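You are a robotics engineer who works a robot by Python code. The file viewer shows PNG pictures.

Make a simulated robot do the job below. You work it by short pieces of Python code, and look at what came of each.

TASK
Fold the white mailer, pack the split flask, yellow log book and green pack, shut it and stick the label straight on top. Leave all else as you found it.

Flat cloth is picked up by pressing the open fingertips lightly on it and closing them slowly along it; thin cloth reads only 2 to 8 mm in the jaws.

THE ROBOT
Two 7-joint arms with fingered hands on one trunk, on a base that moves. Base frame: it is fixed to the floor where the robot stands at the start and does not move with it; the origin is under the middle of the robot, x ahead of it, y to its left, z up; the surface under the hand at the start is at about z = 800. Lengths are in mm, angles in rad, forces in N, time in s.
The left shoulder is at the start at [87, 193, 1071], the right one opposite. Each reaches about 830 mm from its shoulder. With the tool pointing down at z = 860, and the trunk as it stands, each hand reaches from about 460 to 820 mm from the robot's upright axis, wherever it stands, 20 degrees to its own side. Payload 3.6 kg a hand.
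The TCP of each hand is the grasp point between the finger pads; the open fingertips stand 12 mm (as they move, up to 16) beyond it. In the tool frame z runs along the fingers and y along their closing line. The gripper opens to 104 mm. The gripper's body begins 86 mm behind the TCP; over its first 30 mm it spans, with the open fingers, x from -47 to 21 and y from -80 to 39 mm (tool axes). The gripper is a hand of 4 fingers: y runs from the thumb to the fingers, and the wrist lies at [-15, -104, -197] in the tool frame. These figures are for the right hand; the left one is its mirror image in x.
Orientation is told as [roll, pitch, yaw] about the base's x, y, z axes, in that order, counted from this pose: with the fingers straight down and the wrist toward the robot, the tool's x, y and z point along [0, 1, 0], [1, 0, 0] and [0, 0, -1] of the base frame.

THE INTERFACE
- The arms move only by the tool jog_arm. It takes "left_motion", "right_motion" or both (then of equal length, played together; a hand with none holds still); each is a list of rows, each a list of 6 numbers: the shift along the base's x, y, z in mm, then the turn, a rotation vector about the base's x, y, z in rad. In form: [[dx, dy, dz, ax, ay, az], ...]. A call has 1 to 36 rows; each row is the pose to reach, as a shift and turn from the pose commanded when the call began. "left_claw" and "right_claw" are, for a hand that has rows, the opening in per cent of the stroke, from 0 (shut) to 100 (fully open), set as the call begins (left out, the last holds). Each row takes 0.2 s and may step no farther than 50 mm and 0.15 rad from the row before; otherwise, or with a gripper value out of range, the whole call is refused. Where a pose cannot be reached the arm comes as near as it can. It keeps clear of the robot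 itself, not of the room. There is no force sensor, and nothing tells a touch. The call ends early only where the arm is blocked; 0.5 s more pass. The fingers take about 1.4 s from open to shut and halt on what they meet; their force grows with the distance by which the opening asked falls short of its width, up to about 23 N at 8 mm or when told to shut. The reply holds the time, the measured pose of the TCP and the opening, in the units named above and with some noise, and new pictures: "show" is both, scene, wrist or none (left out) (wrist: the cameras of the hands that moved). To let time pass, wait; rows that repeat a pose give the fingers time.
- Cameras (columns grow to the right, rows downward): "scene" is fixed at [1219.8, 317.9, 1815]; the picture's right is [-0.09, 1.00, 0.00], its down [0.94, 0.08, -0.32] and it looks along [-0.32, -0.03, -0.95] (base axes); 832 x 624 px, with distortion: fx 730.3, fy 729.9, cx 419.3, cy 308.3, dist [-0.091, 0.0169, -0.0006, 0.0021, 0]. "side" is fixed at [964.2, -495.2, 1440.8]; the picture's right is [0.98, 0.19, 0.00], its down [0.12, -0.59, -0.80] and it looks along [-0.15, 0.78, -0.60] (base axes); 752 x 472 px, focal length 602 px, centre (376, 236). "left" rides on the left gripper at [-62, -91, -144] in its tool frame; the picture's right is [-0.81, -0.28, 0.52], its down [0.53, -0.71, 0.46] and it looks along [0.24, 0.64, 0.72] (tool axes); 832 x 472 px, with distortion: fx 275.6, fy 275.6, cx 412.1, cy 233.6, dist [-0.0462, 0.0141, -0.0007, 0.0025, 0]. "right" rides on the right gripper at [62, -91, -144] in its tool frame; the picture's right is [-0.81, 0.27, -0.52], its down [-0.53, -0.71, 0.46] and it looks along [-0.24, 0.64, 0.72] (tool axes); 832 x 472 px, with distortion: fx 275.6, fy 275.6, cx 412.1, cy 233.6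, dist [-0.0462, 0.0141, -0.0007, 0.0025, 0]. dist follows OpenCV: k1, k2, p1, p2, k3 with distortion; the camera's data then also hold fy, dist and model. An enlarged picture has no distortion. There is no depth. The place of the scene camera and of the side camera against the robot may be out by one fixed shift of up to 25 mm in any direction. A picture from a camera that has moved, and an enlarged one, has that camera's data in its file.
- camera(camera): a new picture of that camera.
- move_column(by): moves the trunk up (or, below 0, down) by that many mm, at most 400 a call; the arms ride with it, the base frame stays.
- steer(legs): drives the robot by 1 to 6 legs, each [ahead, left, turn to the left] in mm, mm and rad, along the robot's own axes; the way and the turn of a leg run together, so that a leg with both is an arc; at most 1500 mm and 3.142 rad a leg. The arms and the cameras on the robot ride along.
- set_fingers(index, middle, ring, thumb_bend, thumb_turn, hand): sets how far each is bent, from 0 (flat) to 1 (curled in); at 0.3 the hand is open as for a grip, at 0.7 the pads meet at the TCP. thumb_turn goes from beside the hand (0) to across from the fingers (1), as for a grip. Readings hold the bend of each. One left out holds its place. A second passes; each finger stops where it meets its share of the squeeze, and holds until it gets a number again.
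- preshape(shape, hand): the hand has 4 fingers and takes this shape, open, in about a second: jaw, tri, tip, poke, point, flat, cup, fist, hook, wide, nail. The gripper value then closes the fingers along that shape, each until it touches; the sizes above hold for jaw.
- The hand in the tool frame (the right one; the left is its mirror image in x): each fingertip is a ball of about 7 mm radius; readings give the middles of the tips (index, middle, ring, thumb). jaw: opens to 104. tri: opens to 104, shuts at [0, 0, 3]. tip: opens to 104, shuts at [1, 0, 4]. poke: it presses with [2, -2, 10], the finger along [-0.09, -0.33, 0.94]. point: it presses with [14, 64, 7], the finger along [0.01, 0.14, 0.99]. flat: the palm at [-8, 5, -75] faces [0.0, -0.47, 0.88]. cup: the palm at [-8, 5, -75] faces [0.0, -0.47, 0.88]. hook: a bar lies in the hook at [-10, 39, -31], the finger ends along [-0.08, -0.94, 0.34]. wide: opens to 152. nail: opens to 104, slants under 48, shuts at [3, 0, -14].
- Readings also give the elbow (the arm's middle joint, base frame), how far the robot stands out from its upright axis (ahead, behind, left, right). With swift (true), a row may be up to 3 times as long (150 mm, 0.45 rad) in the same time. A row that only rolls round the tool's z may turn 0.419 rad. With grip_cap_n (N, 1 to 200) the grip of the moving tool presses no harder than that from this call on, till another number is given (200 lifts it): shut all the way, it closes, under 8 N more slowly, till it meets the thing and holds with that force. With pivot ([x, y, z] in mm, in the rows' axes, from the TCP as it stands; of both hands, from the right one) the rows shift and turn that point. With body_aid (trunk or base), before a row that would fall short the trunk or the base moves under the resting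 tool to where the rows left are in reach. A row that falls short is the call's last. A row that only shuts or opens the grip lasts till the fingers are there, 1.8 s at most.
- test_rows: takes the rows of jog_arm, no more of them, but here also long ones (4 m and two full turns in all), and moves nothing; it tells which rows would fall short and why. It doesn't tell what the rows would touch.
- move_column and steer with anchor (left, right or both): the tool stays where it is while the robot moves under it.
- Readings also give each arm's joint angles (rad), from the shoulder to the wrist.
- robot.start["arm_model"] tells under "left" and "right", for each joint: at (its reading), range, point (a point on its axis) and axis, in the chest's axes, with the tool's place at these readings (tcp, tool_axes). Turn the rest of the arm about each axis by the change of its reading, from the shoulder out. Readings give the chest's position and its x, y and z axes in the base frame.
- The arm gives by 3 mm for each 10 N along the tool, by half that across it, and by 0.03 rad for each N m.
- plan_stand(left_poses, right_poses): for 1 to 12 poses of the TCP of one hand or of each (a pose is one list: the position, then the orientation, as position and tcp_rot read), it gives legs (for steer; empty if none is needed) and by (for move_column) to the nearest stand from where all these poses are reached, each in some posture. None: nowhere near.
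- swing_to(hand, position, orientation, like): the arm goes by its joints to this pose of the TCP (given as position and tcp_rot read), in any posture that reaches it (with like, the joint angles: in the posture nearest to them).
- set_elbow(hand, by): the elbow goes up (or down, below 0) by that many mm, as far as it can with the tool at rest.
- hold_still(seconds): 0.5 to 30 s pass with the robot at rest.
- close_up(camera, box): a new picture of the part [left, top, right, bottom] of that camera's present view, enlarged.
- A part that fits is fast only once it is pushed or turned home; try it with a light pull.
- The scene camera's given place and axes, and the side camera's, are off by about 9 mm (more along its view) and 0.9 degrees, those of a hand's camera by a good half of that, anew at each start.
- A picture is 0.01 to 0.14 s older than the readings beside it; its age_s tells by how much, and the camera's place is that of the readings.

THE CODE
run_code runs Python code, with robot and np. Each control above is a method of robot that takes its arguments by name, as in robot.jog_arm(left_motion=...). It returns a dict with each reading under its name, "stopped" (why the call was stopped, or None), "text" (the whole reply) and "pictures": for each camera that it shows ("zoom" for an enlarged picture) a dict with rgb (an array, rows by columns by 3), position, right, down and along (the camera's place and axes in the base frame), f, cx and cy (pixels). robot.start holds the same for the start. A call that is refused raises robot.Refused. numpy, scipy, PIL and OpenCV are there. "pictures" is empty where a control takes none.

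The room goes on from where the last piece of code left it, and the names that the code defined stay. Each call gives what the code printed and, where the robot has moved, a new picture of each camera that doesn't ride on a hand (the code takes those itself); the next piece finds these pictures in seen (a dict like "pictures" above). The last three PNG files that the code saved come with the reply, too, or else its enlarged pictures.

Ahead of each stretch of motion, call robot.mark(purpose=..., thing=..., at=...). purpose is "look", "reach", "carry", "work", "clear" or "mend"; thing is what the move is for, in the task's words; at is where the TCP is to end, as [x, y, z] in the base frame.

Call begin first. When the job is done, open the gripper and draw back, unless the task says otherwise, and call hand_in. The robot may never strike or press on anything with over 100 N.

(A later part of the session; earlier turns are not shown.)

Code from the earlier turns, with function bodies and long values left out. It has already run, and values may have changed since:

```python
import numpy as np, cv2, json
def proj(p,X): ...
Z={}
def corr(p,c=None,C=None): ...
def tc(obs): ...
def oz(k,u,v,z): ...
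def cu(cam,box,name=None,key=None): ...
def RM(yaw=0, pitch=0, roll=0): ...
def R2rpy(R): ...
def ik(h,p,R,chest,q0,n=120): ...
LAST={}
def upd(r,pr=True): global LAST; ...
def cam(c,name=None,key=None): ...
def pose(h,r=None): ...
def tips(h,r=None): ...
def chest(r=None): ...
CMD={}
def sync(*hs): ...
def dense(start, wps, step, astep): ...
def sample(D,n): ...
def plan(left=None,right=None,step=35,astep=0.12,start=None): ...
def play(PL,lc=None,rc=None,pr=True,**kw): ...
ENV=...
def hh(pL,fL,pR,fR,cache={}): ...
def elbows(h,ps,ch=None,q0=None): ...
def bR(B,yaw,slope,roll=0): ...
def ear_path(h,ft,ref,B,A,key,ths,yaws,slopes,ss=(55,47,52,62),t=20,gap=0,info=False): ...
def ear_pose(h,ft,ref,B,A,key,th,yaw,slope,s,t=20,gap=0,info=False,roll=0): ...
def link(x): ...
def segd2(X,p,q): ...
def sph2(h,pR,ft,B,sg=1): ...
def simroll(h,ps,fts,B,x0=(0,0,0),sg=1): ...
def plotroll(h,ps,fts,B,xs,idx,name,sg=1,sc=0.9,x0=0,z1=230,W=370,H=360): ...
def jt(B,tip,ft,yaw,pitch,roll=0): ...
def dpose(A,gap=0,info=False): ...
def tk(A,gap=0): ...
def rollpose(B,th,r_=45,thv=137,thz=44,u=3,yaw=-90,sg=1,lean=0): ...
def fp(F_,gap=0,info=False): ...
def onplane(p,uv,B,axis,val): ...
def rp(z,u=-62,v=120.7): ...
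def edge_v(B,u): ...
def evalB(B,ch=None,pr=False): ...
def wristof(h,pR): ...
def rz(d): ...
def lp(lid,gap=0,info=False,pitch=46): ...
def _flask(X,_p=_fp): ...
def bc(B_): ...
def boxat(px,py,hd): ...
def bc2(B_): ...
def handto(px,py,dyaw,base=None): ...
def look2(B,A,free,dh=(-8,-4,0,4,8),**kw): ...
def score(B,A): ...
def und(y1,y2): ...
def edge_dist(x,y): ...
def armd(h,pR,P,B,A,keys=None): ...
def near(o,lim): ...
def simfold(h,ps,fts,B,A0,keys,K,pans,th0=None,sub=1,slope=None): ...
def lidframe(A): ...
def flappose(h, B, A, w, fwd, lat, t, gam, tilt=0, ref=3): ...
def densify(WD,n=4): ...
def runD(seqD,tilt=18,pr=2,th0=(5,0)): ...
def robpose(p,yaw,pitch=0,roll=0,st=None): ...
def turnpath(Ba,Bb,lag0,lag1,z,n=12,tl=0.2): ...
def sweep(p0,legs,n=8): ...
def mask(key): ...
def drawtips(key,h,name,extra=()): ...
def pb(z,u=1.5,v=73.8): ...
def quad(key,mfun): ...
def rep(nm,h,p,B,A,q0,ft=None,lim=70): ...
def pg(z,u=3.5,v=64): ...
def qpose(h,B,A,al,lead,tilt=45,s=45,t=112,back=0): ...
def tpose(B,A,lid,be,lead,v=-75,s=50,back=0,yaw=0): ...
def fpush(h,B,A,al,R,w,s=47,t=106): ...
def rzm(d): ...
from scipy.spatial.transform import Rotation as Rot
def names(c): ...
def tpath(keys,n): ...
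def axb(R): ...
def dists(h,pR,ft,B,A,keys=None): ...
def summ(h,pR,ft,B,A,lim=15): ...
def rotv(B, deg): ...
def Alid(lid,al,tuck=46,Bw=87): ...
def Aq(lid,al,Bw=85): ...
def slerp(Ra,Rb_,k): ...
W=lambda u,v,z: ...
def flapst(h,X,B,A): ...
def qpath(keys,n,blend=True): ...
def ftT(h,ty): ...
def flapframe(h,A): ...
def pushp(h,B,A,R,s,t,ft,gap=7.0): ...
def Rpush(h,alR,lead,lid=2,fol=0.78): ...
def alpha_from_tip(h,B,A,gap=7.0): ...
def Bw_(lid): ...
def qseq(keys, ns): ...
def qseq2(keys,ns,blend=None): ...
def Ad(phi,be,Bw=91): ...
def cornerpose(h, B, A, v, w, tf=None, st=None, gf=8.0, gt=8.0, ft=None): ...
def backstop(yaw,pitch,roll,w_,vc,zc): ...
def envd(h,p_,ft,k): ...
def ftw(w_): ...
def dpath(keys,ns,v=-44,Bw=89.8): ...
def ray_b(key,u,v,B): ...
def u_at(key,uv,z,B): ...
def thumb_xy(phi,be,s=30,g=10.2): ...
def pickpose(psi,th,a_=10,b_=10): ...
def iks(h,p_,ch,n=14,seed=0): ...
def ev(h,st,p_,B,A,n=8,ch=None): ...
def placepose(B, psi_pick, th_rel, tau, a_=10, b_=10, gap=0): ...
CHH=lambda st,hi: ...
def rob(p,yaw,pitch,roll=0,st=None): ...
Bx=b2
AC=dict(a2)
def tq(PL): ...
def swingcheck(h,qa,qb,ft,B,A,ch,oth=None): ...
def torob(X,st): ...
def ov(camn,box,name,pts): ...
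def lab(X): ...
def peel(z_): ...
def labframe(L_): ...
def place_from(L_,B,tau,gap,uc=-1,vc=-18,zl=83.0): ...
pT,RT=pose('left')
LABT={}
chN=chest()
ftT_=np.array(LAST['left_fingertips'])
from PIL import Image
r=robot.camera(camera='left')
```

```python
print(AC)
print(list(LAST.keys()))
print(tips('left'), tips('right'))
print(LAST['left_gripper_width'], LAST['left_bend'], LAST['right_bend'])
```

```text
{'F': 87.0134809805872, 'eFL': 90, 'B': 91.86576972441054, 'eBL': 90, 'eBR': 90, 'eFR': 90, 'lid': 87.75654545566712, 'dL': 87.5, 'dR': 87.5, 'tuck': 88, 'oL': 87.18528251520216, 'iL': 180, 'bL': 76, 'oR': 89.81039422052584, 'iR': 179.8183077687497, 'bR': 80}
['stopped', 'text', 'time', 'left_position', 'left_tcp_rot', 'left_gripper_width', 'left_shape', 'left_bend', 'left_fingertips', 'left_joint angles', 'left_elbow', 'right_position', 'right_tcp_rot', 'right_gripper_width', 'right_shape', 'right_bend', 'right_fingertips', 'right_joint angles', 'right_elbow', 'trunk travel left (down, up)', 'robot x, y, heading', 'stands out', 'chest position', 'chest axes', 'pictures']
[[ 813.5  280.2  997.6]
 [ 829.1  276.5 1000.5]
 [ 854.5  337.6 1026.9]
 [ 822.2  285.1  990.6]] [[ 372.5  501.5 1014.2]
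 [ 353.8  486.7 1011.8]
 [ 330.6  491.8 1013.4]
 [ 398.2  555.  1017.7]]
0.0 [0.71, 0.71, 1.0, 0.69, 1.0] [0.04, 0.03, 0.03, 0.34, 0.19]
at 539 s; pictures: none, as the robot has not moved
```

```python
ftL=np.array(LAST['left_fingertips'],float); print(ftL)
for vc in (-18,0):
  for tau in (30,36,42,48):
    p_=place_from(LABT,Bx,tau,0,vc=vc)
    E=elbows('left',sample(dense(CMD['left'],[p_],20,0.08),20))
    q,e,an,P=ik('left',p_[0],p_[1],chest(),E[-1][1])
    print(vc,tau,p_[0].round(),Bx.b(p_[0]).round(),np.degrees(R2rpy(p_[1])).round(),'el',P[3].round(),'q',q.round(2),'e',round(e,1))
    print('    ',summ('left',p_,ftL,Bx,AC,20),'|',near(armd('left',p_,P,Bx,AC),40), 'table', round(envd('left',p_,ftL,'table')) if 'table' in ENV else '')
    print('    ',{k:Bx.b(p_[0]+p_[1]@v).round().tolist() for k,v in LABT.items()}, 'tool z in box',(p_[1][:,2]@Bx.R).round(2),'y',(p_[1][:,1]@Bx.R).round(2))
print(ENV.keys())
```

```text
[[ -7.7   1.9   3.7]
 [  8.3   5.2   3.6]
 [ 25.1  -4.  -65. ]
 [  0.2  -7.2   2. ]]
-18 30 [771. 563. 920.] [-45.   0. 118.] [  36.  -74. -171.] el [933. 983. 860.] q [ 0.7  0.8 -0.   1.6 -0.2  0.9  1.1] e 0.0
     F:thumb1 10; F:flange -6; eFL:flange -12; lid:thumb1 5; lid:flange -7; tuck:thumb1 8; tuck:palm -4; dL:thumb1 15; dL:flange -6; oL:flange -20; bL:flange -20; iL:flange -15 | {} table 52
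     {'nr': [-57.0, -56.0, 83.0], 'fr': [55.0, -56.0, 83.0], 'fl': [55.0, 10.0, 121.0], 'kr': [-20.0, -59.0, 87.0], 'kl': [-11.0, 8.0, 125.0]} tool z in box [ 0.3 -0.9 -0.2] y [-0.1 -0.3  1. ]
-18 36 [767. 561. 926.] [-45.  -4. 124.] [  30.  -68. -166.] el [954. 984. 888.] q [ 0.7  1.  -0.1  1.7 -0.2  0.8  1.2] e 0.0
     F:flange 5; eFL:flange 2; lid:thumb1 17; lid:flange 4; tuck:flange 9; dL:flange 4; oL:flange -4; bL:flange -4; iL:flange -3 | {} table 74
     {'nr': [-57.0, -56.0, 83.0], 'fr': [55.0, -56.0, 83.0], 'fl': [55.0, 5.0, 127.0], 'kr': [-20.0, -59.0, 86.0], 'kl': [-11.0, 3.0, 131.0]} tool z in box [ 0.3 -0.9 -0.3] y [-0.1 -0.4  0.9]
-18 42 [763. 559. 931.] [-45.  -8. 129.] [  27.  -63. -163.] el [974. 981. 921.] q [ 0.7  1.1 -0.2  1.8 -0.2  0.7  1.2] e 0.0
     eFL:flange 19; lid:flange 19; dL:flange 19; oL:flange 15; bL:flange 14; iL:flange 14 | {} table 98
     {'nr': [-57.0, -56.0, 83.0], 'fr': [55.0, -56.0, 83.0], 'fl': [55.0, 0.0, 134.0], 'kr': [-20.0, -60.0, 86.0], 'kl': [-11.0, -2.0, 137.0]} tool z in box [ 0.3 -0.9 -0.4] y [-0.1 -0.5  0.9]
-18 48 [759. 557. 936.] [-45. -13. 134.] [  25.  -57. -161.] el [990. 975. 959.] q [ 0.8  1.2 -0.3  1.8 -0.2  0.6  1.2] e 0.0
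      | {} table 121
     {'nr': [-57.0, -56.0, 83.0], 'fr': [55.0, -56.0, 83.0], 'fl': [55.0, -5.0, 139.0], 'kr': [-20.0, -60.0, 85.0], 'kl': [-11.0, -8.0, 142.0]} tool z in box [ 0.3 -0.8 -0.5] y [-0.1 -0.5  0.8]
0 30 [787. 572. 920.] [-45.  18. 118.] [  36.  -74. -171.] el [938. 991. 864.] q [ 0.6  0.9  0.   1.6 -0.2  0.9  1.1] e 0.0
     F:thumb1 10; F:palm -1; eFL:thumb1 12; eFL:palm -1; lid:thumb1 5; lid:palm -1; tuck:thumb1 8; tuck:palm 2; dL:thumb1 6; dL:palm -0; oL:thumb1 14; oL:flange -4; bL:thumb1 9; bL:palm -6; iL:thumb1 9; iL:palm -6 | {} table 60
     {'nr': [-57.0, -38.0, 83.0], 'fr': [55.0, -38.0, 83.0], 'fl': [55.0, 28.0, 121.0], 'kr': [-20.0, -41.0, 87.0], 'kl': [-11.0, 26.0, 125.0]} tool z in box [ 0.3 -0.9 -0.2] y [-0.1 -0.3  1. ]
0 36 [783. 570. 926.] [-45.  14. 124.] [  30.  -68. -166.] el [959. 992. 893.] q [ 0.6  1.  -0.   1.7 -0.2  0.8  1.2] e 0.0
     F:palm 15; eFL:flange 13; lid:thumb1 17; lid:palm 14; tuck:palm 15; dL:palm 14; oL:flange 6; bL:flange 6; iL:flange 10 | {} table 80
     {'nr': [-57.0, -38.0, 83.0], 'fr': [55.0, -38.0, 83.0], 'fl': [55.0, 23.0, 127.0], 'kr': [-20.0, -41.0, 86.0], 'kl': [-11.0, 21.0, 131.0]} tool z in box [ 0.3 -0.9 -0.3] y [-0.1 -0.4  0.9]
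0 42 [779. 568. 931.] [-45.  10. 129.] [  27.  -63. -163.] el [978. 991. 927.] q [ 0.7  1.1 -0.1  1.7 -0.2  0.8  1.2] e 0.0
      | {} table 103
     {'nr': [-57.0, -38.0, 83.0], 'fr': [55.0, -38.0, 83.0], 'fl': [55.0, 18.0, 134.0], 'kr': [-20.0, -42.0, 86.0], 'kl': [-11.0, 16.0, 137.0]} tool z in box [ 0.3 -0.9 -0.4] y [-0.1 -0.5  0.9]
0 48 [775. 565. 936.] [-45.   5. 134.] [  25.  -57. -161.] el [993. 985. 966.] q [ 0.7  1.3 -0.2  1.8 -0.1  0.7  1.2] e 0.0
      | {} table 122
     {'nr': [-57.0, -38.0, 83.0], 'fr': [55.0, -38.0, 83.0], 'fl': [55.0, 13.0, 139.0], 'kr': [-20.0, -42.0, 85.0], 'kl': [-11.0, 10.0, 142.0]} tool z in box [ 0.3 -0.8 -0.5] y [-0.1 -0.5  0.8]
dict_keys(['table', 'guide', 'hood', 'disp', 'pipes', 'guidebase'])
at 539 s; pictures: none, as the robot has not moved
```

```python
ftR=np.array(LAST['right_fingertips'],float); print(ftR)
def bendpose(L_,B,tau2,vc=0,uc=-1,slack=0.,up=0.):
    # right half flat on lid, left half at tau2
    p_,R_=place_from(L_,B,tau2,0,uc=uc,vc=vc)
    t=np.radians(tau2); d=np.array([0,38*(1-np.cos(t))-slack,-38*np.sin(t)+up])
    return (p_+B.R@d,R_)
def rtip(B,u,v,z,dh,pitch,roll=0,i=1,ft=None):
    ft=ftR if ft is None else ft
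    R_=RM(B.hd+dh,pitch,roll); return (B.w(u,v,z)-R_@ft[i],R_)
for t2 in (45,50,55):
    p_=bendpose(LABT,Bx,t2,up=3)
    q,e,an,P=ik('left',p_[0],p_[1],chest(),[0.7,1.2,-0.2,1.8,-0.1,0.7,1.2])
    print(t2,Bx.b(p_[0]).round(),P[3].round(),q.round(2),summ('left',p_,ftL,Bx,AC,25),near(armd('left',p_,P,Bx,AC),60))
pL=bendpose(LABT,Bx,52,up=3)
for dh in (20,35,50,65):
  for pitch in (0,12):
    for (u,v) in ((0,-22),(45,-22),(-35,-24)):
        p_=rtip(Bx,u,v,90,dh,pitch)
        E=elbows('right',sample(dense(CMD['right'],[p_],20,0.08),20))
        q,e,an,P=ik('right',p_[0],p_[1],chest(),E[-1][1])
        T_=Bx.b(p_[0]+ftR@p_[1].T)
        print(dh,pitch,(u,v),'e',round(e,1),'d',round(np.linalg.norm(wristof('right',p_)-P[1])),'q',q.round(1),'hh',round(hh(pL,ftL,p_,ftR)),'tips',T_.round().tolist(),near(armd('right',p_,P,Bx,AC),30),summ('right',p_,ftR,Bx,AC,-3))
```

```text
[[ 10.5  93.3 -21.3]
 [-10.8 102.  -14.5]
 [-32.5  93.9 -20. ]
 [ 46.3  51.9 -44.5]]
45 [-45.  19. 108.] [985. 993. 941.] [ 0.6  1.2 -0.2  1.7 -0.1  0.8  1.1] F:thumb1 21; F:palm 16; eFL:thumb1 24; eFL:palm 17; lid:index_tip 14; lid:index3 21; lid:thumb2 6; lid:palm 16; tuck:thumb1 17; tuck:palm 18; dL:thumb1 19; dL:palm 16; oL:thumb1 25; oL:flange 14; bL:thumb1 20; bL:palm 13; iL:thumb1 20; iL:palm 13 {}
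50 [-45.  17. 109.] [993. 991. 962.] [ 0.7  1.2 -0.2  1.7 -0.2  0.7  1.1] lid:index_tip 15; lid:index3 22; lid:thumb_tip 10; tuck:thumb1 23; oL:flange 23; bL:flange 23; iL:palm 23 {}
55 [-45.  15. 110.] [999. 987. 983.] [ 0.7  1.3 -0.3  1.8 -0.2  0.7  1.2] lid:index_tip 16; lid:index3 23; lid:thumb_tip 12 {}
20 0 (0, -22) e 0.0 d 472 q [ 1.9 -0.  -1.2  1.5  0.9 -1.4  0.6] hh -5 tips [[-15.0, -5.0, 97.0], [0.0, -22.0, 90.0], [-0.0, -45.0, 96.0], [-67.0, 15.0, 120.0]] {} 
20 0 (45, -22) e 0.0 d 517 q [ 1.9 -0.1 -1.2  1.3  0.9 -1.3  0.4] hh -10 tips [[30.0, -5.0, 97.0], [45.0, -22.0, 90.0], [45.0, -45.0, 96.0], [-22.0, 15.0, 120.0]] {} 
20 0 (-35, -24) e 0.0 d 438 q [ 1.8  0.1 -1.2  1.7  0.9 -1.5  0.6] hh 5 tips [[-50.0, -7.0, 97.0], [-35.0, -24.0, 90.0], [-35.0, -47.0, 96.0], [-102.0, 13.0, 120.0]] {} 
20 12 (0, -22) e 0.0 d 441 q [ 1.7  0.1 -1.2  1.7  0.6 -1.2  0.6] hh 3 tips [[-17.0, -5.0, 95.0], [0.0, -22.0, 90.0], [-1.0, -45.0, 94.0], [-71.0, 13.0, 109.0]] {} 
20 12 (45, -22) e 0.0 d 485 q [ 1.8  0.  -1.2  1.5  0.7 -1.1  0.5] hh -10 tips [[28.0, -5.0, 95.0], [45.0, -22.0, 90.0], [44.0, -45.0, 94.0], [-26.0, 13.0, 109.0]] {} 
20 12 (-35, -24) e 0.0 d 406 q [ 1.7  0.1 -1.2  1.9  0.6 -1.3  0.7] hh 7 tips [[-52.0, -7.0, 95.0], [-35.0, -24.0, 90.0], [-36.0, -47.0, 94.0], [-106.0, 11.0, 109.0]] {} 
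35 0 (0, -22) e 0.0 d 491 q [ 1.9  0.  -1.1  1.4  1.1 -1.3  0.2] hh 9 tips [[-19.0, -10.0, 97.0], [0.0, -22.0, 90.0], [6.0, -44.0, 96.0], [-74.0, -4.0, 120.0]] {} 
35 0 (45, -22) e 0.0 d 536 q [ 1.9 -0.1 -1.1  1.1  1.1 -1.2  0. ] hh 2 tips [[26.0, -10.0, 97.0], [45.0, -22.0, 90.0], [51.0, -44.0, 96.0], [-29.0, -4.0, 120.0]] {} 
35 0 (-35, -24) e 0.0 d 456 q [ 1.8  0.1 -1.1  1.6  1.1 -1.3  0.3] hh 10 tips [[-54.0, -12.0, 97.0], [-35.0, -24.0, 90.0], [-29.0, -46.0, 96.0], [-109.0, -6.0, 120.0]] {} 
35 12 (0, -22) e 0.0 d 463 q [ 1.8  0.2 -1.1  1.6  1.  -1.1  0.2] hh 15 tips [[-20.0, -10.0, 95.0], [0.0, -22.0, 90.0], [5.0, -45.0, 94.0], [-78.0, -7.0, 109.0]] {} 
35 12 (45, -22) e 0.0 d 508 q [ 1.8  0.1 -1.1  1.3  1.1 -1.   0.1] hh 5 tips [[25.0, -10.0, 95.0], [45.0, -22.0, 90.0], [50.0, -45.0, 94.0], [-33.0, -7.0, 109.0]] {} 
35 12 (-35, -24) e 0.0 d 429 q [ 1.7  0.2 -1.1  1.8  0.9 -1.1  0.3] hh 12 tips [[-55.0, -12.0, 95.0], [-35.0, -24.0, 90.0], [-30.0, -47.0, 94.0], [-113.0, -9.0, 109.0]] {} 
50 0 (0, -22) e 0.0 d 526 q [ 1.9  0.  -1.1  1.2  1.3 -1.3 -0.3] hh 19 tips [[-22.0, -15.0, 97.0], [0.0, -22.0, 90.0], [11.0, -42.0, 96.0], [-76.0, -24.0, 120.0]] {} 
50 0 (45, -22) e 0.0 d 571 q [ 2.  -0.1 -1.1  0.9  1.4 -1.2 -0.5] hh 20 tips [[23.0, -15.0, 97.0], [45.0, -22.0, 90.0], [56.0, -42.0, 96.0], [-31.0, -24.0, 120.0]] {} 
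50 0 (-35, -24) e 0.0 d 491 q [ 1.9  0.1 -1.1  1.4  1.3 -1.3 -0.2] hh 16 tips [[-57.0, -17.0, 97.0], [-35.0, -24.0, 90.0], [-24.0, -44.0, 96.0], [-111.0, -26.0, 120.0]] {} 
50 12 (0, -22) e 0.0 d 506 q [ 1.8  0.1 -1.1  1.3  1.4 -1.  -0.3] hh 22 tips [[-23.0, -16.0, 95.0], [0.0, -22.0, 90.0], [11.0, -43.0, 94.0], [-79.0, -28.0, 109.0]] {} 
50 12 (45, -22) e 0.0 d 551 q [ 1.9  0.  -1.1  1.   1.4 -1.  -0.5] hh 25 tips [[22.0, -16.0, 95.0], [45.0, -22.0, 90.0], [56.0, -43.0, 94.0], [-34.0, -28.0, 109.0]] {} 
50 12 (-35, -24) e 0.0 d 471 q [ 1.8  0.2 -1.1  1.5  1.3 -1.  -0.2] hh 18 tips [[-58.0, -18.0, 95.0], [-35.0, -24.0, 90.0], [-24.0, -45.0, 94.0], [-114.0, -30.0, 109.0]] {} 
65 0 (0, -22) e 0.0 d 572 q [ 2.  -0.1 -1.1  0.8  1.6 -1.3 -0.8] hh 25 tips [[-23.0, -21.0, 97.0], [0.0, -22.0, 90.0], [16.0, -39.0, 96.0], [-73.0, -43.0, 120.0]] {} 
65 0 (45, -22) e 13.8 d 617 q [ 2.2 -0.4 -1.5  0.1  2.1 -1.3 -1.2] hh 39 tips [[22.0, -21.0, 97.0], [45.0, -22.0, 90.0], [61.0, -39.0, 96.0], [-28.0, -43.0, 120.0]] {} 
65 0 (-35, -24) e 0.0 d 537 q [ 1.9  0.1 -1.1  1.1  1.5 -1.3 -0.6] hh 22 tips [[-58.0, -23.0, 97.0], [-35.0, -24.0, 90.0], [-19.0, -41.0, 96.0], [-108.0, -45.0, 120.0]] {} 
65 12 (0, -22) e 0.0 d 561 q [ 1.9  0.  -1.1  0.9  1.7 -1.2 -0.9] hh 27 tips [[-23.0, -22.0, 95.0], [0.0, -22.0, 90.0], [16.0, -39.0, 94.0], [-75.0, -48.0, 109.0]] {} 
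65 12 (45, -22) e 2.2 d 606 q [ 2.1 -0.3 -1.3  0.2  2.  -1.2 -1.3] hh 45 tips [[22.0, -22.0, 95.0], [45.0, -22.0, 90.0], [61.0, -39.0, 94.0], [-30.0, -48.0, 109.0]] {} 
65 12 (-35, -24) e 0.0 d 526 q [ 1.8  0.1 -1.1  1.2  1.6 -1.2 -0.7] hh 23 tips [[-58.0, -24.0, 95.0], [-35.0, -24.0, 90.0], [-19.0, -41.0, 94.0], [-110.0, -50.0, 109.0]] {}
at 539 s; pictures: none, as the robot has not moved
```

```python
pH=place_from(LABT,Bx,42,14,vc=0)
pH2=place_from(LABT,Bx,42,42,vc=0)
Rm=slerp(CMD['left'][1],pH[1],0.62)
pm=CMD['left'][0]*0.38+pH[0]*0.62; pm[2]=992
rW=rtip(Bx,-5,-62,125,50,12)
rW0=(CMD['right'][0]*0.35+rW[0]*0.65,slerp(CMD['right'][1],rW[1],0.65)); rW0[0][2]=955
PL=plan(left=[(pm,Rm),(pH2[0],pH2[1]),(pH[0],pH[1],14)],right=[rW0,rW],step=24,astep=0.075)
print(len(PL['left']),tq(PL))
EL=elbows('left',PL['left']); ER=elbows('right',PL['right'])
for i in range(0,len(PL['left']),2):
    p_=PL['left'][i]; q,e,an,P=ik('left',p_[0],p_[1],chest(),EL[i][1])
    lab=np.array([Bx.b(p_[0]+p_[1]@v) for v in LABT.values()])
    pr=PL['right'][i]; q2,e2,an2,P2=ik('right',pr[0],pr[1],chest(),ER[i][1])
    print(i,P[3].round(),q.round(1),'labz',lab[:,2].min().round(),summ('left',p_,ftL,Bx,AC,20),near(armd('left',p_,P,Bx,AC),40),'hh',round(hh(p_,ftL,pr,ftR)),'|R',summ('right',pr,ftR,Bx,AC,20),near(armd('right',pr,P2,Bx,AC),40))
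```

```text
16 every row is in reach
0 [911. 806. 975.] [ 1.7  0.8 -0.9  1.2 -0.4 -0.   1.5] labz 128.0  {} hh 350 |R  {}
2 [935. 839. 965.] [ 1.6  0.9 -0.8  1.3 -0.4  0.1  1.5] labz 130.0  {} hh 323 |R  {}
4 [952. 871. 956.] [ 1.4  1.  -0.7  1.5 -0.4  0.2  1.5] labz 132.0  {} hh 298 |R  {}
6 [965. 901. 950.] [ 1.3  1.1 -0.6  1.6 -0.3  0.3  1.4] labz 134.0  {} hh 247 |R  {}
8 [975. 929. 948.] [ 1.1  1.1 -0.4  1.7 -0.3  0.4  1.4] labz 134.0  {} hh 189 |R  {}
10 [982. 956. 948.] [ 0.9  1.2 -0.3  1.7 -0.2  0.5  1.3] labz 130.0  {} hh 138 |R  {}
12 [988. 981. 953.] [ 0.8  1.2 -0.1  1.8 -0.1  0.6  1.2] labz 126.0  {} hh 98 |R  {}
14 [987. 990. 947.] [ 0.7  1.2 -0.1  1.8 -0.1  0.7  1.2] labz 109.0  {} hh 68 |R  {}
at 539 s; pictures: scene, side
```

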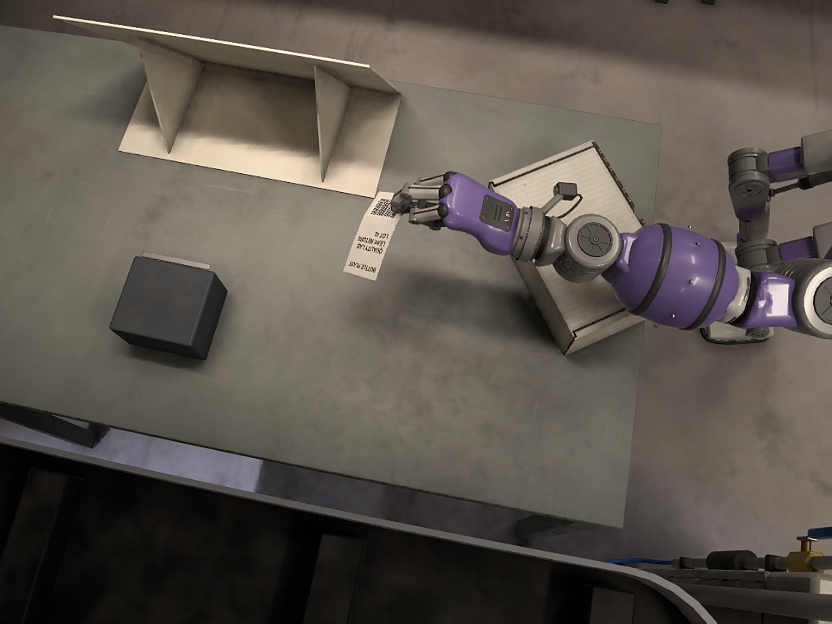

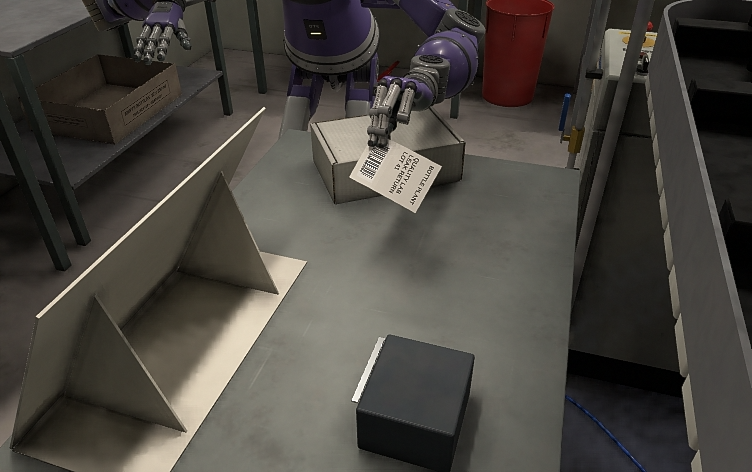

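```python
pH=place_from(LABT,Bx,42,17,vc=0)
PL=plan(left=[(pm,Rm),(pH2[0],pH2[1]),(pH[0],pH[1],12)],right=[rW0,rW],step=22,astep=0.07)
robot.mark(purpose='carry',thing='label',at=pH[0].round().tolist())
r=play(PL)
c=Bx.w(0,0,100)
for cn,key,hw in(('scene','A',75),('side','B',60)):
    pic=cam(cn); u_,v_=np.ravel(proj(corr(pic),c))[:2]
    cu(cn,[u_-hw*1.33,v_-hw,u_+hw*1.33,v_+hw],key.lower()+'.png',key)
    pl=pose('left')
    print(cn,{k:np.ravel(proj(corr(Z[key]),pl[0]+pl[1]@v)).round().tolist() for k,v in LABT.items()})
cam('right','c.png','right')
```

```text
t 543.0 rows 17
  left [779.5 566.8 949.5] err [ 0.4 -0.7  1.2] [0.1 0.2 0.1] w 0.0 bend [0.7, 0.71, 1.0, 0.69, 1.0] q [0.67, 1.18, -0.13, 1.76, -0.1, 0.72, 1.16] el [985.7, 990.9, 943.5]
  right [642.3 528.5 894. ] err [-0.1  0.7  2.1] [ 0.4 -0.1  0.3] w 96.1 bend [0.0, 0.01, 0.0, 0.7, 0.0] q [1.83, 0.2, -1.02, 1.36, 1.42, -1.13, -0.38] el [280.3, 710.2, 973.9]
scene {'nr': [513.0, 159.0], 'fr': [208.0, 285.0], 'fl': [316.0, 367.0], 'kr': [410.0, 187.0], 'kl': [506.0, 275.0]}
side {'nr': [267.0, 197.0], 'fr': [337.0, 302.0], 'fl': [457.0, 183.0], 'kr': [281.0, 226.0], 'kl': [403.0, 117.0]}
at 543 s; pictures: scene, side, a.png, b.png, c.png
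```

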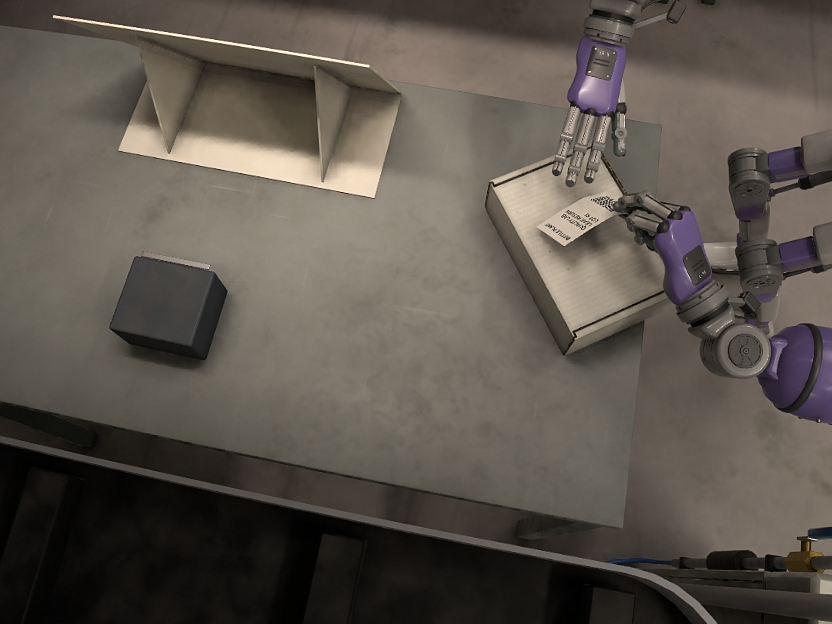

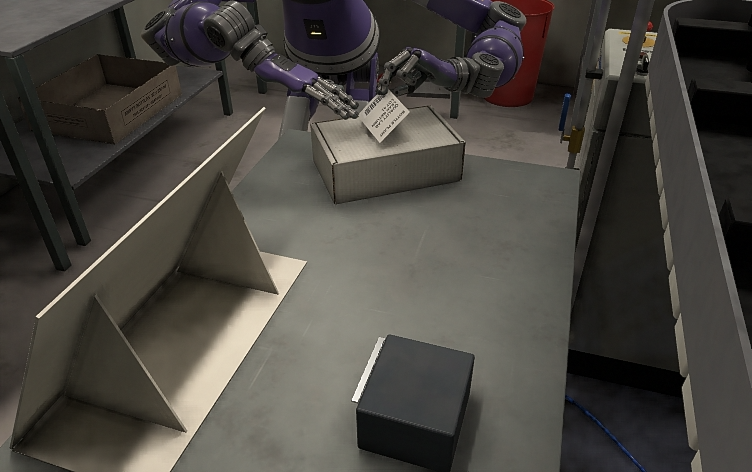

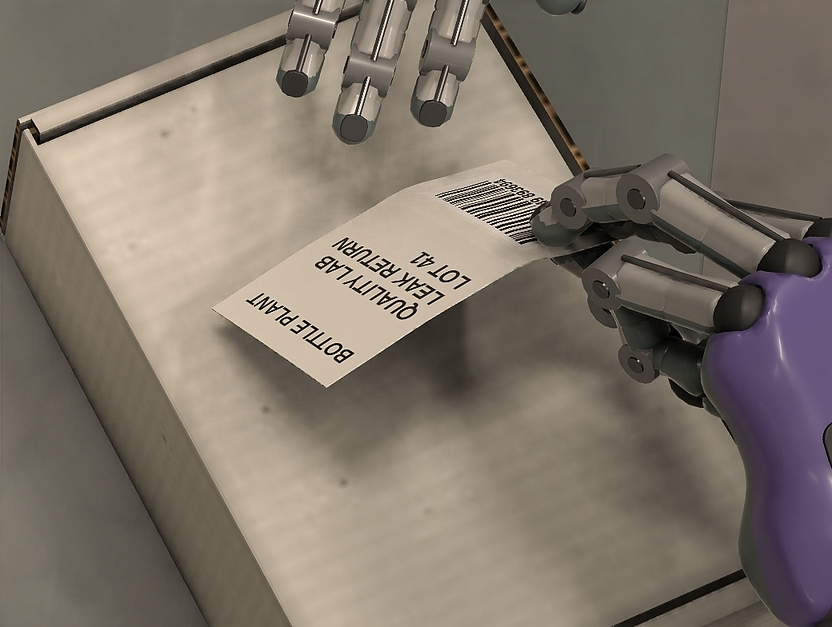

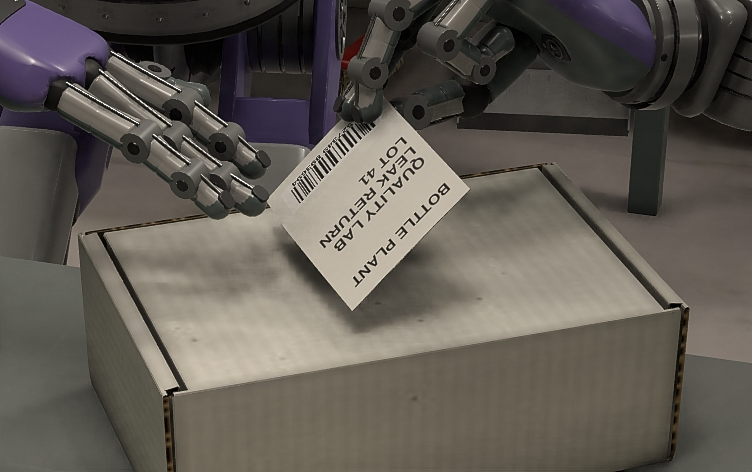

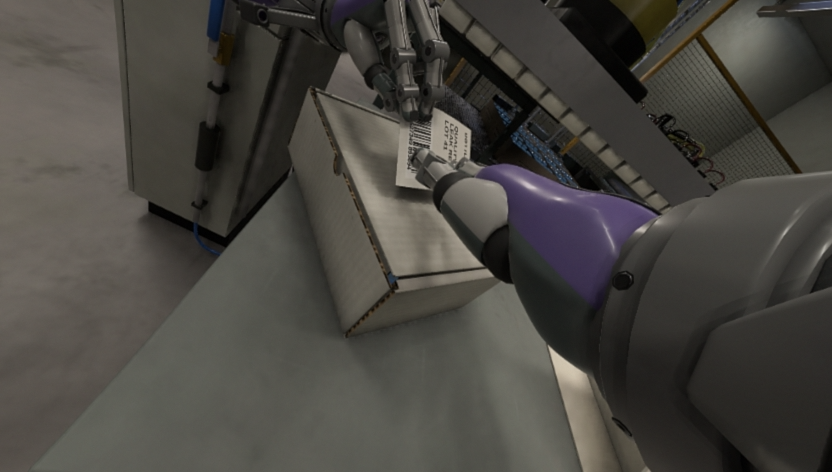

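```python
ftR=np.array(LAST['right_fingertips'],float); print(ftR)
obs={'nr':[('A',507,160),('B',268,199)],'fr':[('A',211,309),('B',352,310)],'fl':[('A',326,387),('B',470,189)],'kr':[('A',401,190),('B',283,228)]}
pl=pose('left'); L2={}
for k,o in obs.items():
    X,e=tc(o); L2[k]=(X-pl[0])@pl[1]; print(k,Bx.b(X).round(1),np.round(e,1),L2[k].round(1))
print('len nr-kr',np.linalg.norm(L2['nr']-L2['kr']),'kr-fr',np.linalg.norm(L2['fr']-L2['kr']),'fr-fl',np.linalg.norm(L2['fr']-L2['fl']))
# box corners
for nm,o in {'lid BR':[('A',37,146),('B',187,388)]}.items():
    X,e=tc(o); print(nm,Bx.b(X).round(1),np.round(e,1))
for (k,u,v) in (('A',37,146),('A',291,626),('A',283,45),('A',640,626),('A',744,580),('B',187,388),('B',668,308),('B',103,234),('B',538,167)):
    print(k,u,v,Bx.b(oz(k,u,v,802.3+82.5)).round(1))
cu('right',[360,70,520,200],'c.png','C')
```

```text
[[ 10.9  95.9 -23.6]
 [-11.5 103.5 -16.5]
 [-32.2  97.8 -23.8]
 [ 41.5  55.5 -47.3]]
nr [-54.4 -38.4 101.4] [0.3 0.3] [-29.6 -18.1  57.8]
fr [ 57.6 -31.3  96.7] [0. 0.] [ 77.9 -35.2  85.8]
fl [ 55.2  24.7 147.2] [0.5 0.5] [ 98.2 -15.3  15.8]
kr [-16.1 -41.9 104.3] [0. 0.] [  6.8 -17.2  70.6]
len nr-kr 38.604491358879685 kr-fr 74.87842057793834 fr-fl 75.4547821838208
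lid BR [  79.1 -114.7   82.6] [0.4 0.4]
A 37 146 [  79.3 -114.3   82.5]
A 291 626 [79.2 73.4 82.5]
A 283 45 [ -14.5 -115.3   82.5]
A 640 626 [-23.  118.3  82.5]
A 744 580 [-61.3 118.1  82.5]
B 187 388 [  78.4 -114.9   82.5]
B 668 308 [ 76.7 117.7  82.5]
B 103 234 [ -79.6 -116.1   82.5]
B 538 167 [-84.  116.   82.5]
at 543 s; pictures: c.png
```

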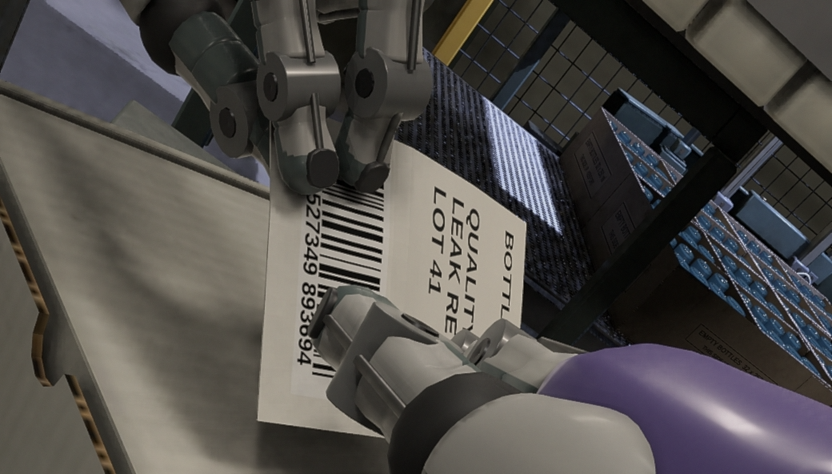

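```python
c=Bx.w(-35,-18,118)
for cn,key,hw in(('scene','A2',26),('side','B2',20)):
    pic=cam(cn); u_,v_=np.ravel(proj(corr(pic),c))[:2]
    cu(cn,[u_-hw*1.4,v_-hw,u_+hw*1.4,v_+hw],key[0].lower()+'.png',key)
    print(cn,{k:np.ravel(proj(corr(Z[key]),pl[0]+pl[1]@v)).round().tolist() for k,v in L2.items()})
print({k:np.ravel(proj(corr(Z['C']),pl[0]+pl[1]@v)).round().tolist() for k,v in L2.items()})
```

```text
scene {'nr': [445.0, 186.0], 'fr': [-360.0, 589.0], 'fl': [-48.0, 805.0], 'kr': [157.0, 265.0]}
side {'nr': [227.0, 302.0], 'fr': [480.0, 636.0], 'fl': [832.0, 271.0], 'kr': [274.0, 390.0]}
{'nr': [255.0, 417.0], 'fr': [509.0, 463.0], 'fl': [526.0, 223.0], 'kr': [380.0, 440.0]}
at 543 s; pictures: a.png, b.png
```

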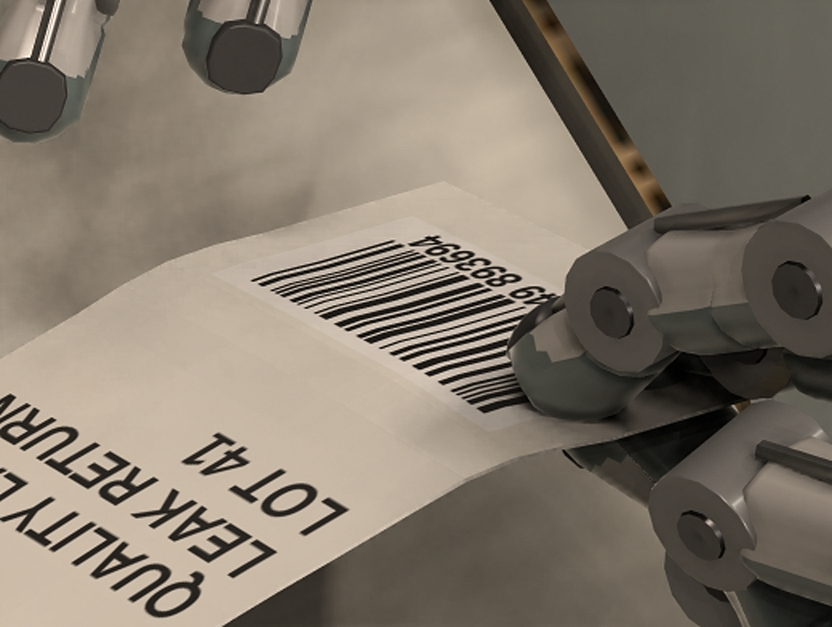

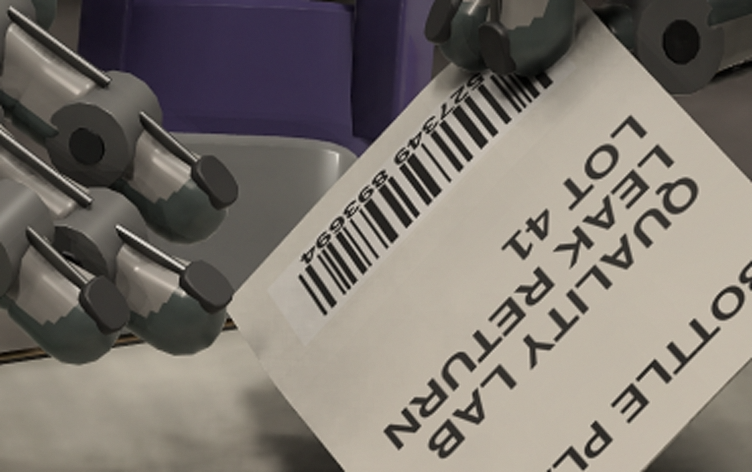

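```python
from scipy.optimize import least_squares
def ldist(key,Pa,Pb,uv):
    a,b=proj(corr(Z[key]),np.array([Pa,Pb])); d=(b-a)/np.linalg.norm(b-a); w_=np.array(uv,float)-a
    sc=np.linalg.norm(Pa-np.array(Z[key]['position']))/Z[key]['f']
    return (d[0]*w_[1]-d[1]*w_[0])*sc
def resf(x):
    o=x[:3]; F=Bx.R@Rot.from_euler('ZYX',x[3:],degrees=True).as_matrix(); ex,ey=F[:,0],F[:,1]
    r_=[]
    for k,uv in(('A2',(444,181)),('A2',(260,232)),('B2',(227,304)),('B2',(256,362))): r_.append(ldist(k,o,o+38*ex,uv))
    for k,uv in(('A2',(444,181)),('A2',(585,254)),('B2',(227,304)),('B2',(432,76))): r_.append(ldist(k,o,o+76*ey,uv))
    for k,uv in(('A2',(735,402)),('A2',(580,442))): r_.append(ldist(k,o+76*ey,o+76*ey+38*ex,uv))
    r_.append(0.7*(ldist('C',o,o+76*ey,(259,421))-ldist('C',o,o+76*ey,(270,186))))
    r_.append(0.7*(ldist('C',o,o+38*ex,(259,421))-ldist('C',o,o+38*ex,(375,436))))
    return r_
s=least_squares(resf,np.r_[pl[0]+pl[1]@L2['nr'],0,0,42]); print(Bx.b(s.x[:3]).round(1),s.x[3:].round(1),np.round(s.fun,1))
Fn=Bx.R@Rot.from_euler('ZYX',s.x[3:],degrees=True).as_matrix()
print('xa',(Fn[:,0]@Bx.R).round(3),'y',(Fn[:,1]@Bx.R).round(3),'TCP in label',((pl[0]-s.x[:3])@Fn).round(1))
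for k in('fr','fl','kr'): print(k,((pl[0]+pl[1]@L2[k]-s.x[:3])@Fn).round(1))
L3={'nr':(s.x[:3]-pl[0])@pl[1]}; L3['fr']=L3['nr']+114*Fn[:,0]@pl[1]; L3['fl']=L3['fr']+76*Fn[:,1]@pl[1]
```

```text
[-55.5 -39.  100.7] [-4.1 -7.2 41.9] [ 0.3  0.2 -0.6  0.7  0.2  0.   0.7 -1.  -0.6 -0.1  0.  -0.1]
xa [ 1.  -0.1  0.1] y [-0.   0.7  0.7] TCP in label [13.3 67.1  0.6]
fr [110.9  -0.3 -23.8]
fl [110.8  75.1 -23.1]
kr [39.6 -1.  -0.9]
at 543 s; pictures: none, as the robot has not moved
```

```python
L2['nr']=L3['nr'].copy()
p1h=place_from(L2,Bx,43,6,vc=0,uc=-1.5); p1=place_from(L2,Bx,44,0,vc=0,uc=-1.5); p2=place_from(L3,Bx,47,-0.5,vc=0,uc=-1); p3=bendpose(L3,Bx,53,up=3)
q=LAST['left_joint angles']
for p_ in(p1h,p1,p2,p3):
    q,e,an,P=ik('left',p_[0],p_[1],chest(),q)
    print(Bx.b(p_[0]).round(1),P[3].round(),q.round(2),round(e,1),summ('left',p_,ftL,Bx,AC,15),near(armd('left',p_,P,Bx,AC),60),'hh',round(hh(p_,ftL,CMD['right'],ftR)),round(hh(p_,ftL,rtip(Bx,0,-22,90,50,12),ftR)))
PL=plan(left=[p1h,(p1[0],p1[1],4),(p2[0],p2[1],4)],step=7,astep=0.05)
print(len(PL['left']),tq(PL))
for p_ in PL['left']: print(Bx.b(p_[0]+p_[1]@L3['nr']).round(1),Bx.b(p_[0]+p_[1]@L2['fr']).round(1))
```

```text
[-45.5   9.2 136.8] [983. 978. 941.] [ 0.8  1.2 -0.2  1.7 -0.1  0.8  1.2] 0.0  {} hh 47 30
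[-45.5   8.4 131.6] [984. 978. 942.] [ 0.8  1.2 -0.2  1.7 -0.2  0.8  1.2] 0.0  {} hh 45 27
[-44.7   7.3 132. ] [996. 997. 971.] [ 0.6  1.3 -0.1  1.9 -0.1  0.5  1.2] 0.0  {} hh 45 26
[-44.7  17.  109.6] [1001.  999.  989.] [ 0.6  1.3 -0.2  1.8 -0.1  0.5  1.2] 0.0 lid:thumb_tip 10 {} hh 50 21
8 every row is in reach
[-57.5 -38.3  93. ] [ 56.  -35.4  91.7]
[-58.2 -38.   87.5] [ 55.2 -38.   87.5]
[-58.2 -38.   83.4] [ 55.2 -38.   83.4]
[-58.2 -38.   82.9] [ 55.2 -34.9  79.8]
[-58.1 -38.   82.8] [ 55.  -31.4  76.2]
[-58.1 -38.   82.7] [ 54.5 -27.9  72.7]
[-58.  -38.   82.6] [ 53.8 -24.3  69.3]
[-58.  -38.   82.5] [ 52.9 -20.8  66. ]
at 543 s; pictures: scene, side
```

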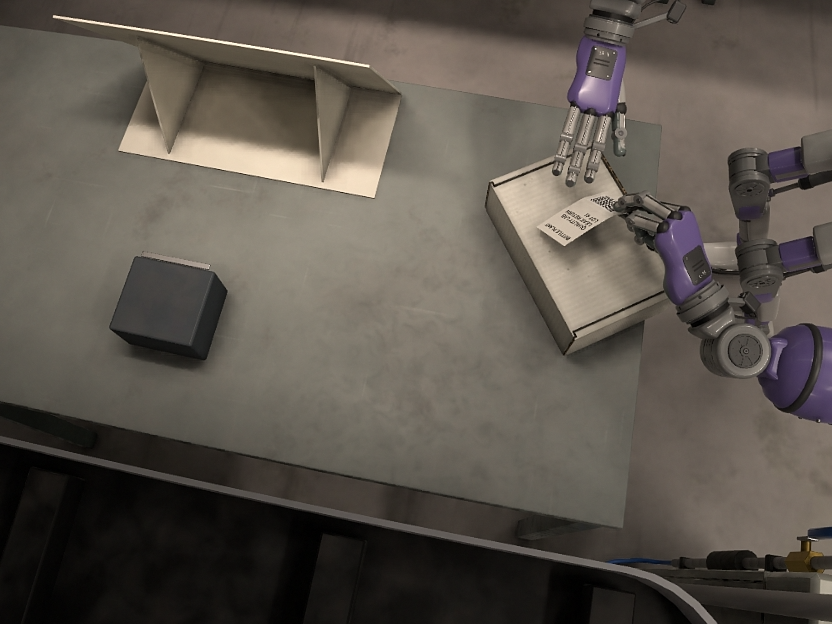

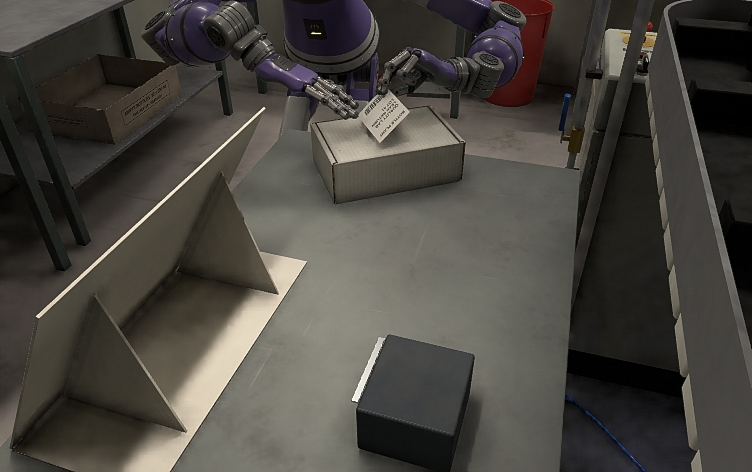

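```python
robot.mark(purpose='carry',thing='label',at=p2[0].round().tolist())
r=play(PL)
def lablook(hw=(62,48),c=None):
    c=Bx.w(0,0,95) if c is None else c
    for cn,key,h_ in(('scene','A',hw[0]),('side','B',hw[1])):
        pic=cam(cn); u_,v_=np.ravel(proj(corr(pic),c))[:2]
        cu(cn,[u_-h_*1.4,v_-h_,u_+h_*1.4,v_+h_],key.lower()+'.png',key)
        print(cn,{k:np.ravel(proj(corr(Z[key]),Bx.w(*v))).round().tolist() for k,v in {'nr':(-58,-38,83),'fr':(56,-38,83),'fl':(56,38,83),'nl':(-58,38,83)}.items()})
lablook()
cu('right',[330,70,530,230],'c.png','C')
```

```text
t 544.9 rows 8
  left [777.3 566.  935.8] err [0.2 0.2 1.5] [ 0.  -0.2 -0.2] w 0.0 bend [0.7, 0.71, 1.0, 0.69, 1.0] q [0.61, 1.28, -0.13, 1.84, -0.08, 0.54, 1.24] el [995.8, 998.4, 971.4]
scene {'nr': [519.0, 155.0], 'fr': [172.0, 297.0], 'fl': [293.0, 521.0], 'nl': [646.0, 372.0]}
side {'nr': [240.0, 214.0], 'fr': [327.0, 348.0], 'fl': [521.0, 317.0], 'nl': [421.0, 187.0]}
at 545 s; pictures: scene, side, a.png, b.png, c.png
```

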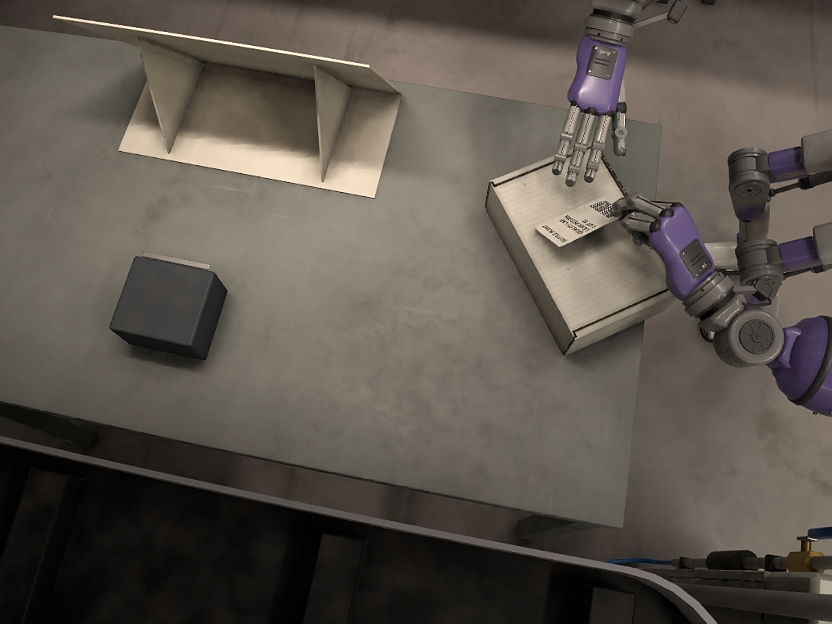

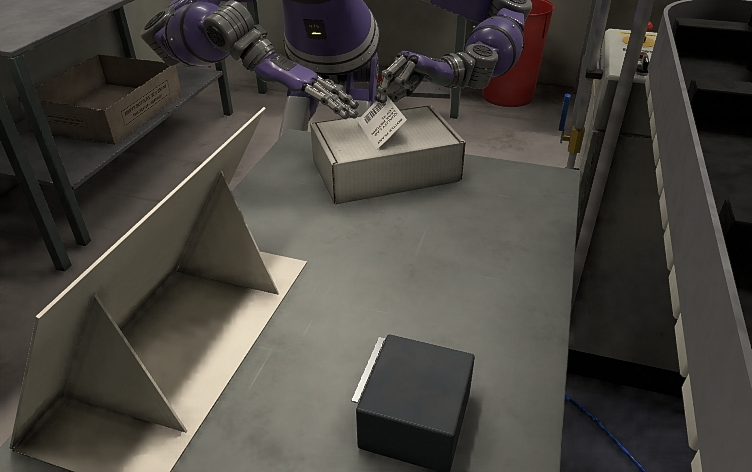

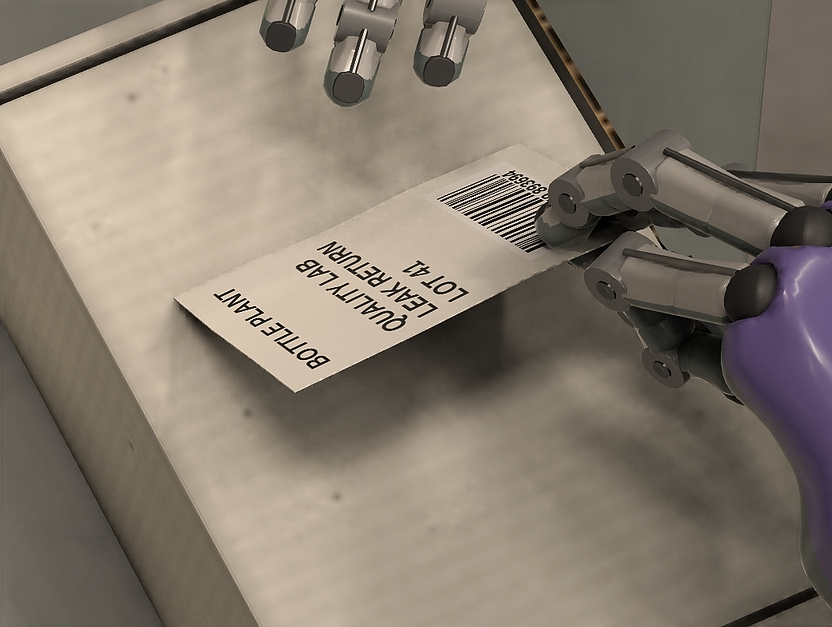

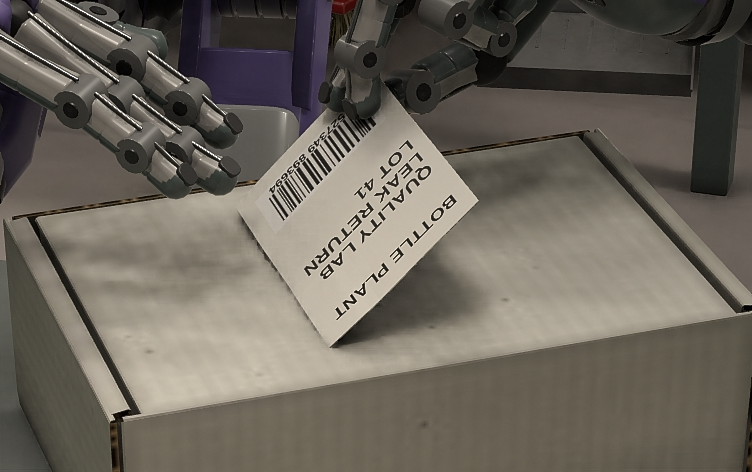

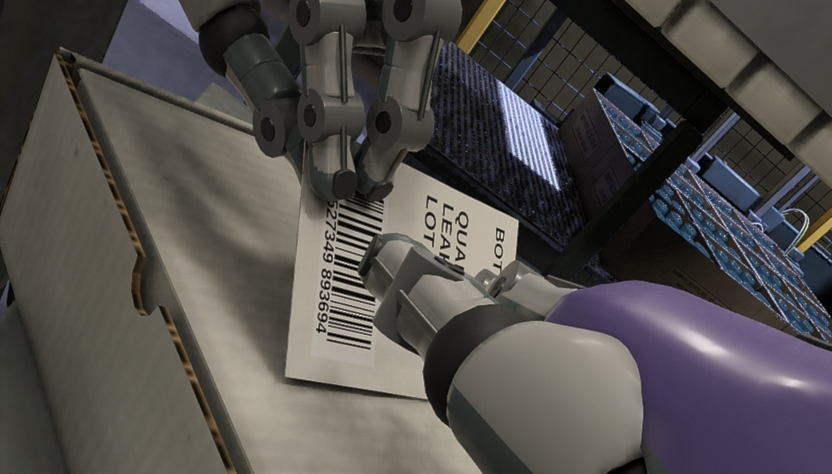

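```python
obs={'nr':[('A',522,143),('B',238,203)],'fr':[('A',175,298),('B',331,347)],'fl':[('A',295,392),('B',479,201)]}
pl=pose('left'); L4={}
for k,o in obs.items():
    X,e=tc(o); L4[k]=(X-pl[0])@pl[1]; print(k,Bx.b(X).round(1),np.round(e,1),L4[k].round(1),L3[k].round(1))
for (k,u,v) in (('A',0,150),('A',258,626),('A',0,107),('A',240,13),('B',140,414),('B',35,219)):
    print(k,u,v,Bx.b(oz(k,u,v,802.3+82.5)).round(1))
print(Bx.b(tips('right')).round(1))
```

```text
nr [-57.9 -39.   87.9] [0.4 0.4] [-30.6 -14.1  57.4] [-30.9 -18.3  58.2]
fr [ 55.9 -36.9  83.2] [0.4 0.4] [ 78.1 -13.1  91.4] [ 77.9 -11.9  91.8]
fl [ 56.   19.2 133.3] [0.5 0.5] [99.3 -1.1 20.3] [98.5  7.3 21.2]
A 0 150 [  81.  -101.1   82.5]
A 258 626 [79.3 62.2 82.5]
A 0 107 [  74.9 -113.8   82.5]
A 240 13 [  -4.3 -113.3   82.5]
B 140 414 [  80.3 -115.3   82.5]
B 35 219 [ -79.3 -116.    82.5]
[[-27.5 -54.4 135.2]
 [ -4.6 -61.9 129.8]
 [  6.7 -80.7 135.6]
 [-79.5 -68.8 150. ]]
at 545 s; pictures: none, as the robot has not moved
```

```python
pa=(Bx.w(-44.7,15.5,119.5),p2[1])
print(summ('left',pa,ftL,Bx,AC,20))
PL=plan(left=[pa],step=4); print(tq(PL))
robot.mark(purpose='carry',thing='label',at=pa[0].round().tolist())
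r=play(PL); lablook(); cu('right',[330,70,530,230],'c.png','C')
```

```text
every row is in reach
t 546.0 rows 4
  left [784.3 568.3 923. ] err [ 0.1 -1.4  1.2] [-0.  -0.3 -0.2] w 0.0 bend [0.7, 0.71, 1.0, 0.69, 1.0] q [0.58, 1.26, -0.12, 1.82, -0.08, 0.58, 1.21] el [995.6, 1000.0, 966.6]
scene {'nr': [519.0, 155.0], 'fr': [172.0, 297.0], 'fl': [293.0, 521.0], 'nl': [646.0, 372.0]}
side {'nr': [240.0, 214.0], 'fr': [327.0, 348.0], 'fl': [521.0, 317.0], 'nl': [421.0, 187.0]}
at 546 s; pictures: scene, side, a.png, b.png, c.png
```

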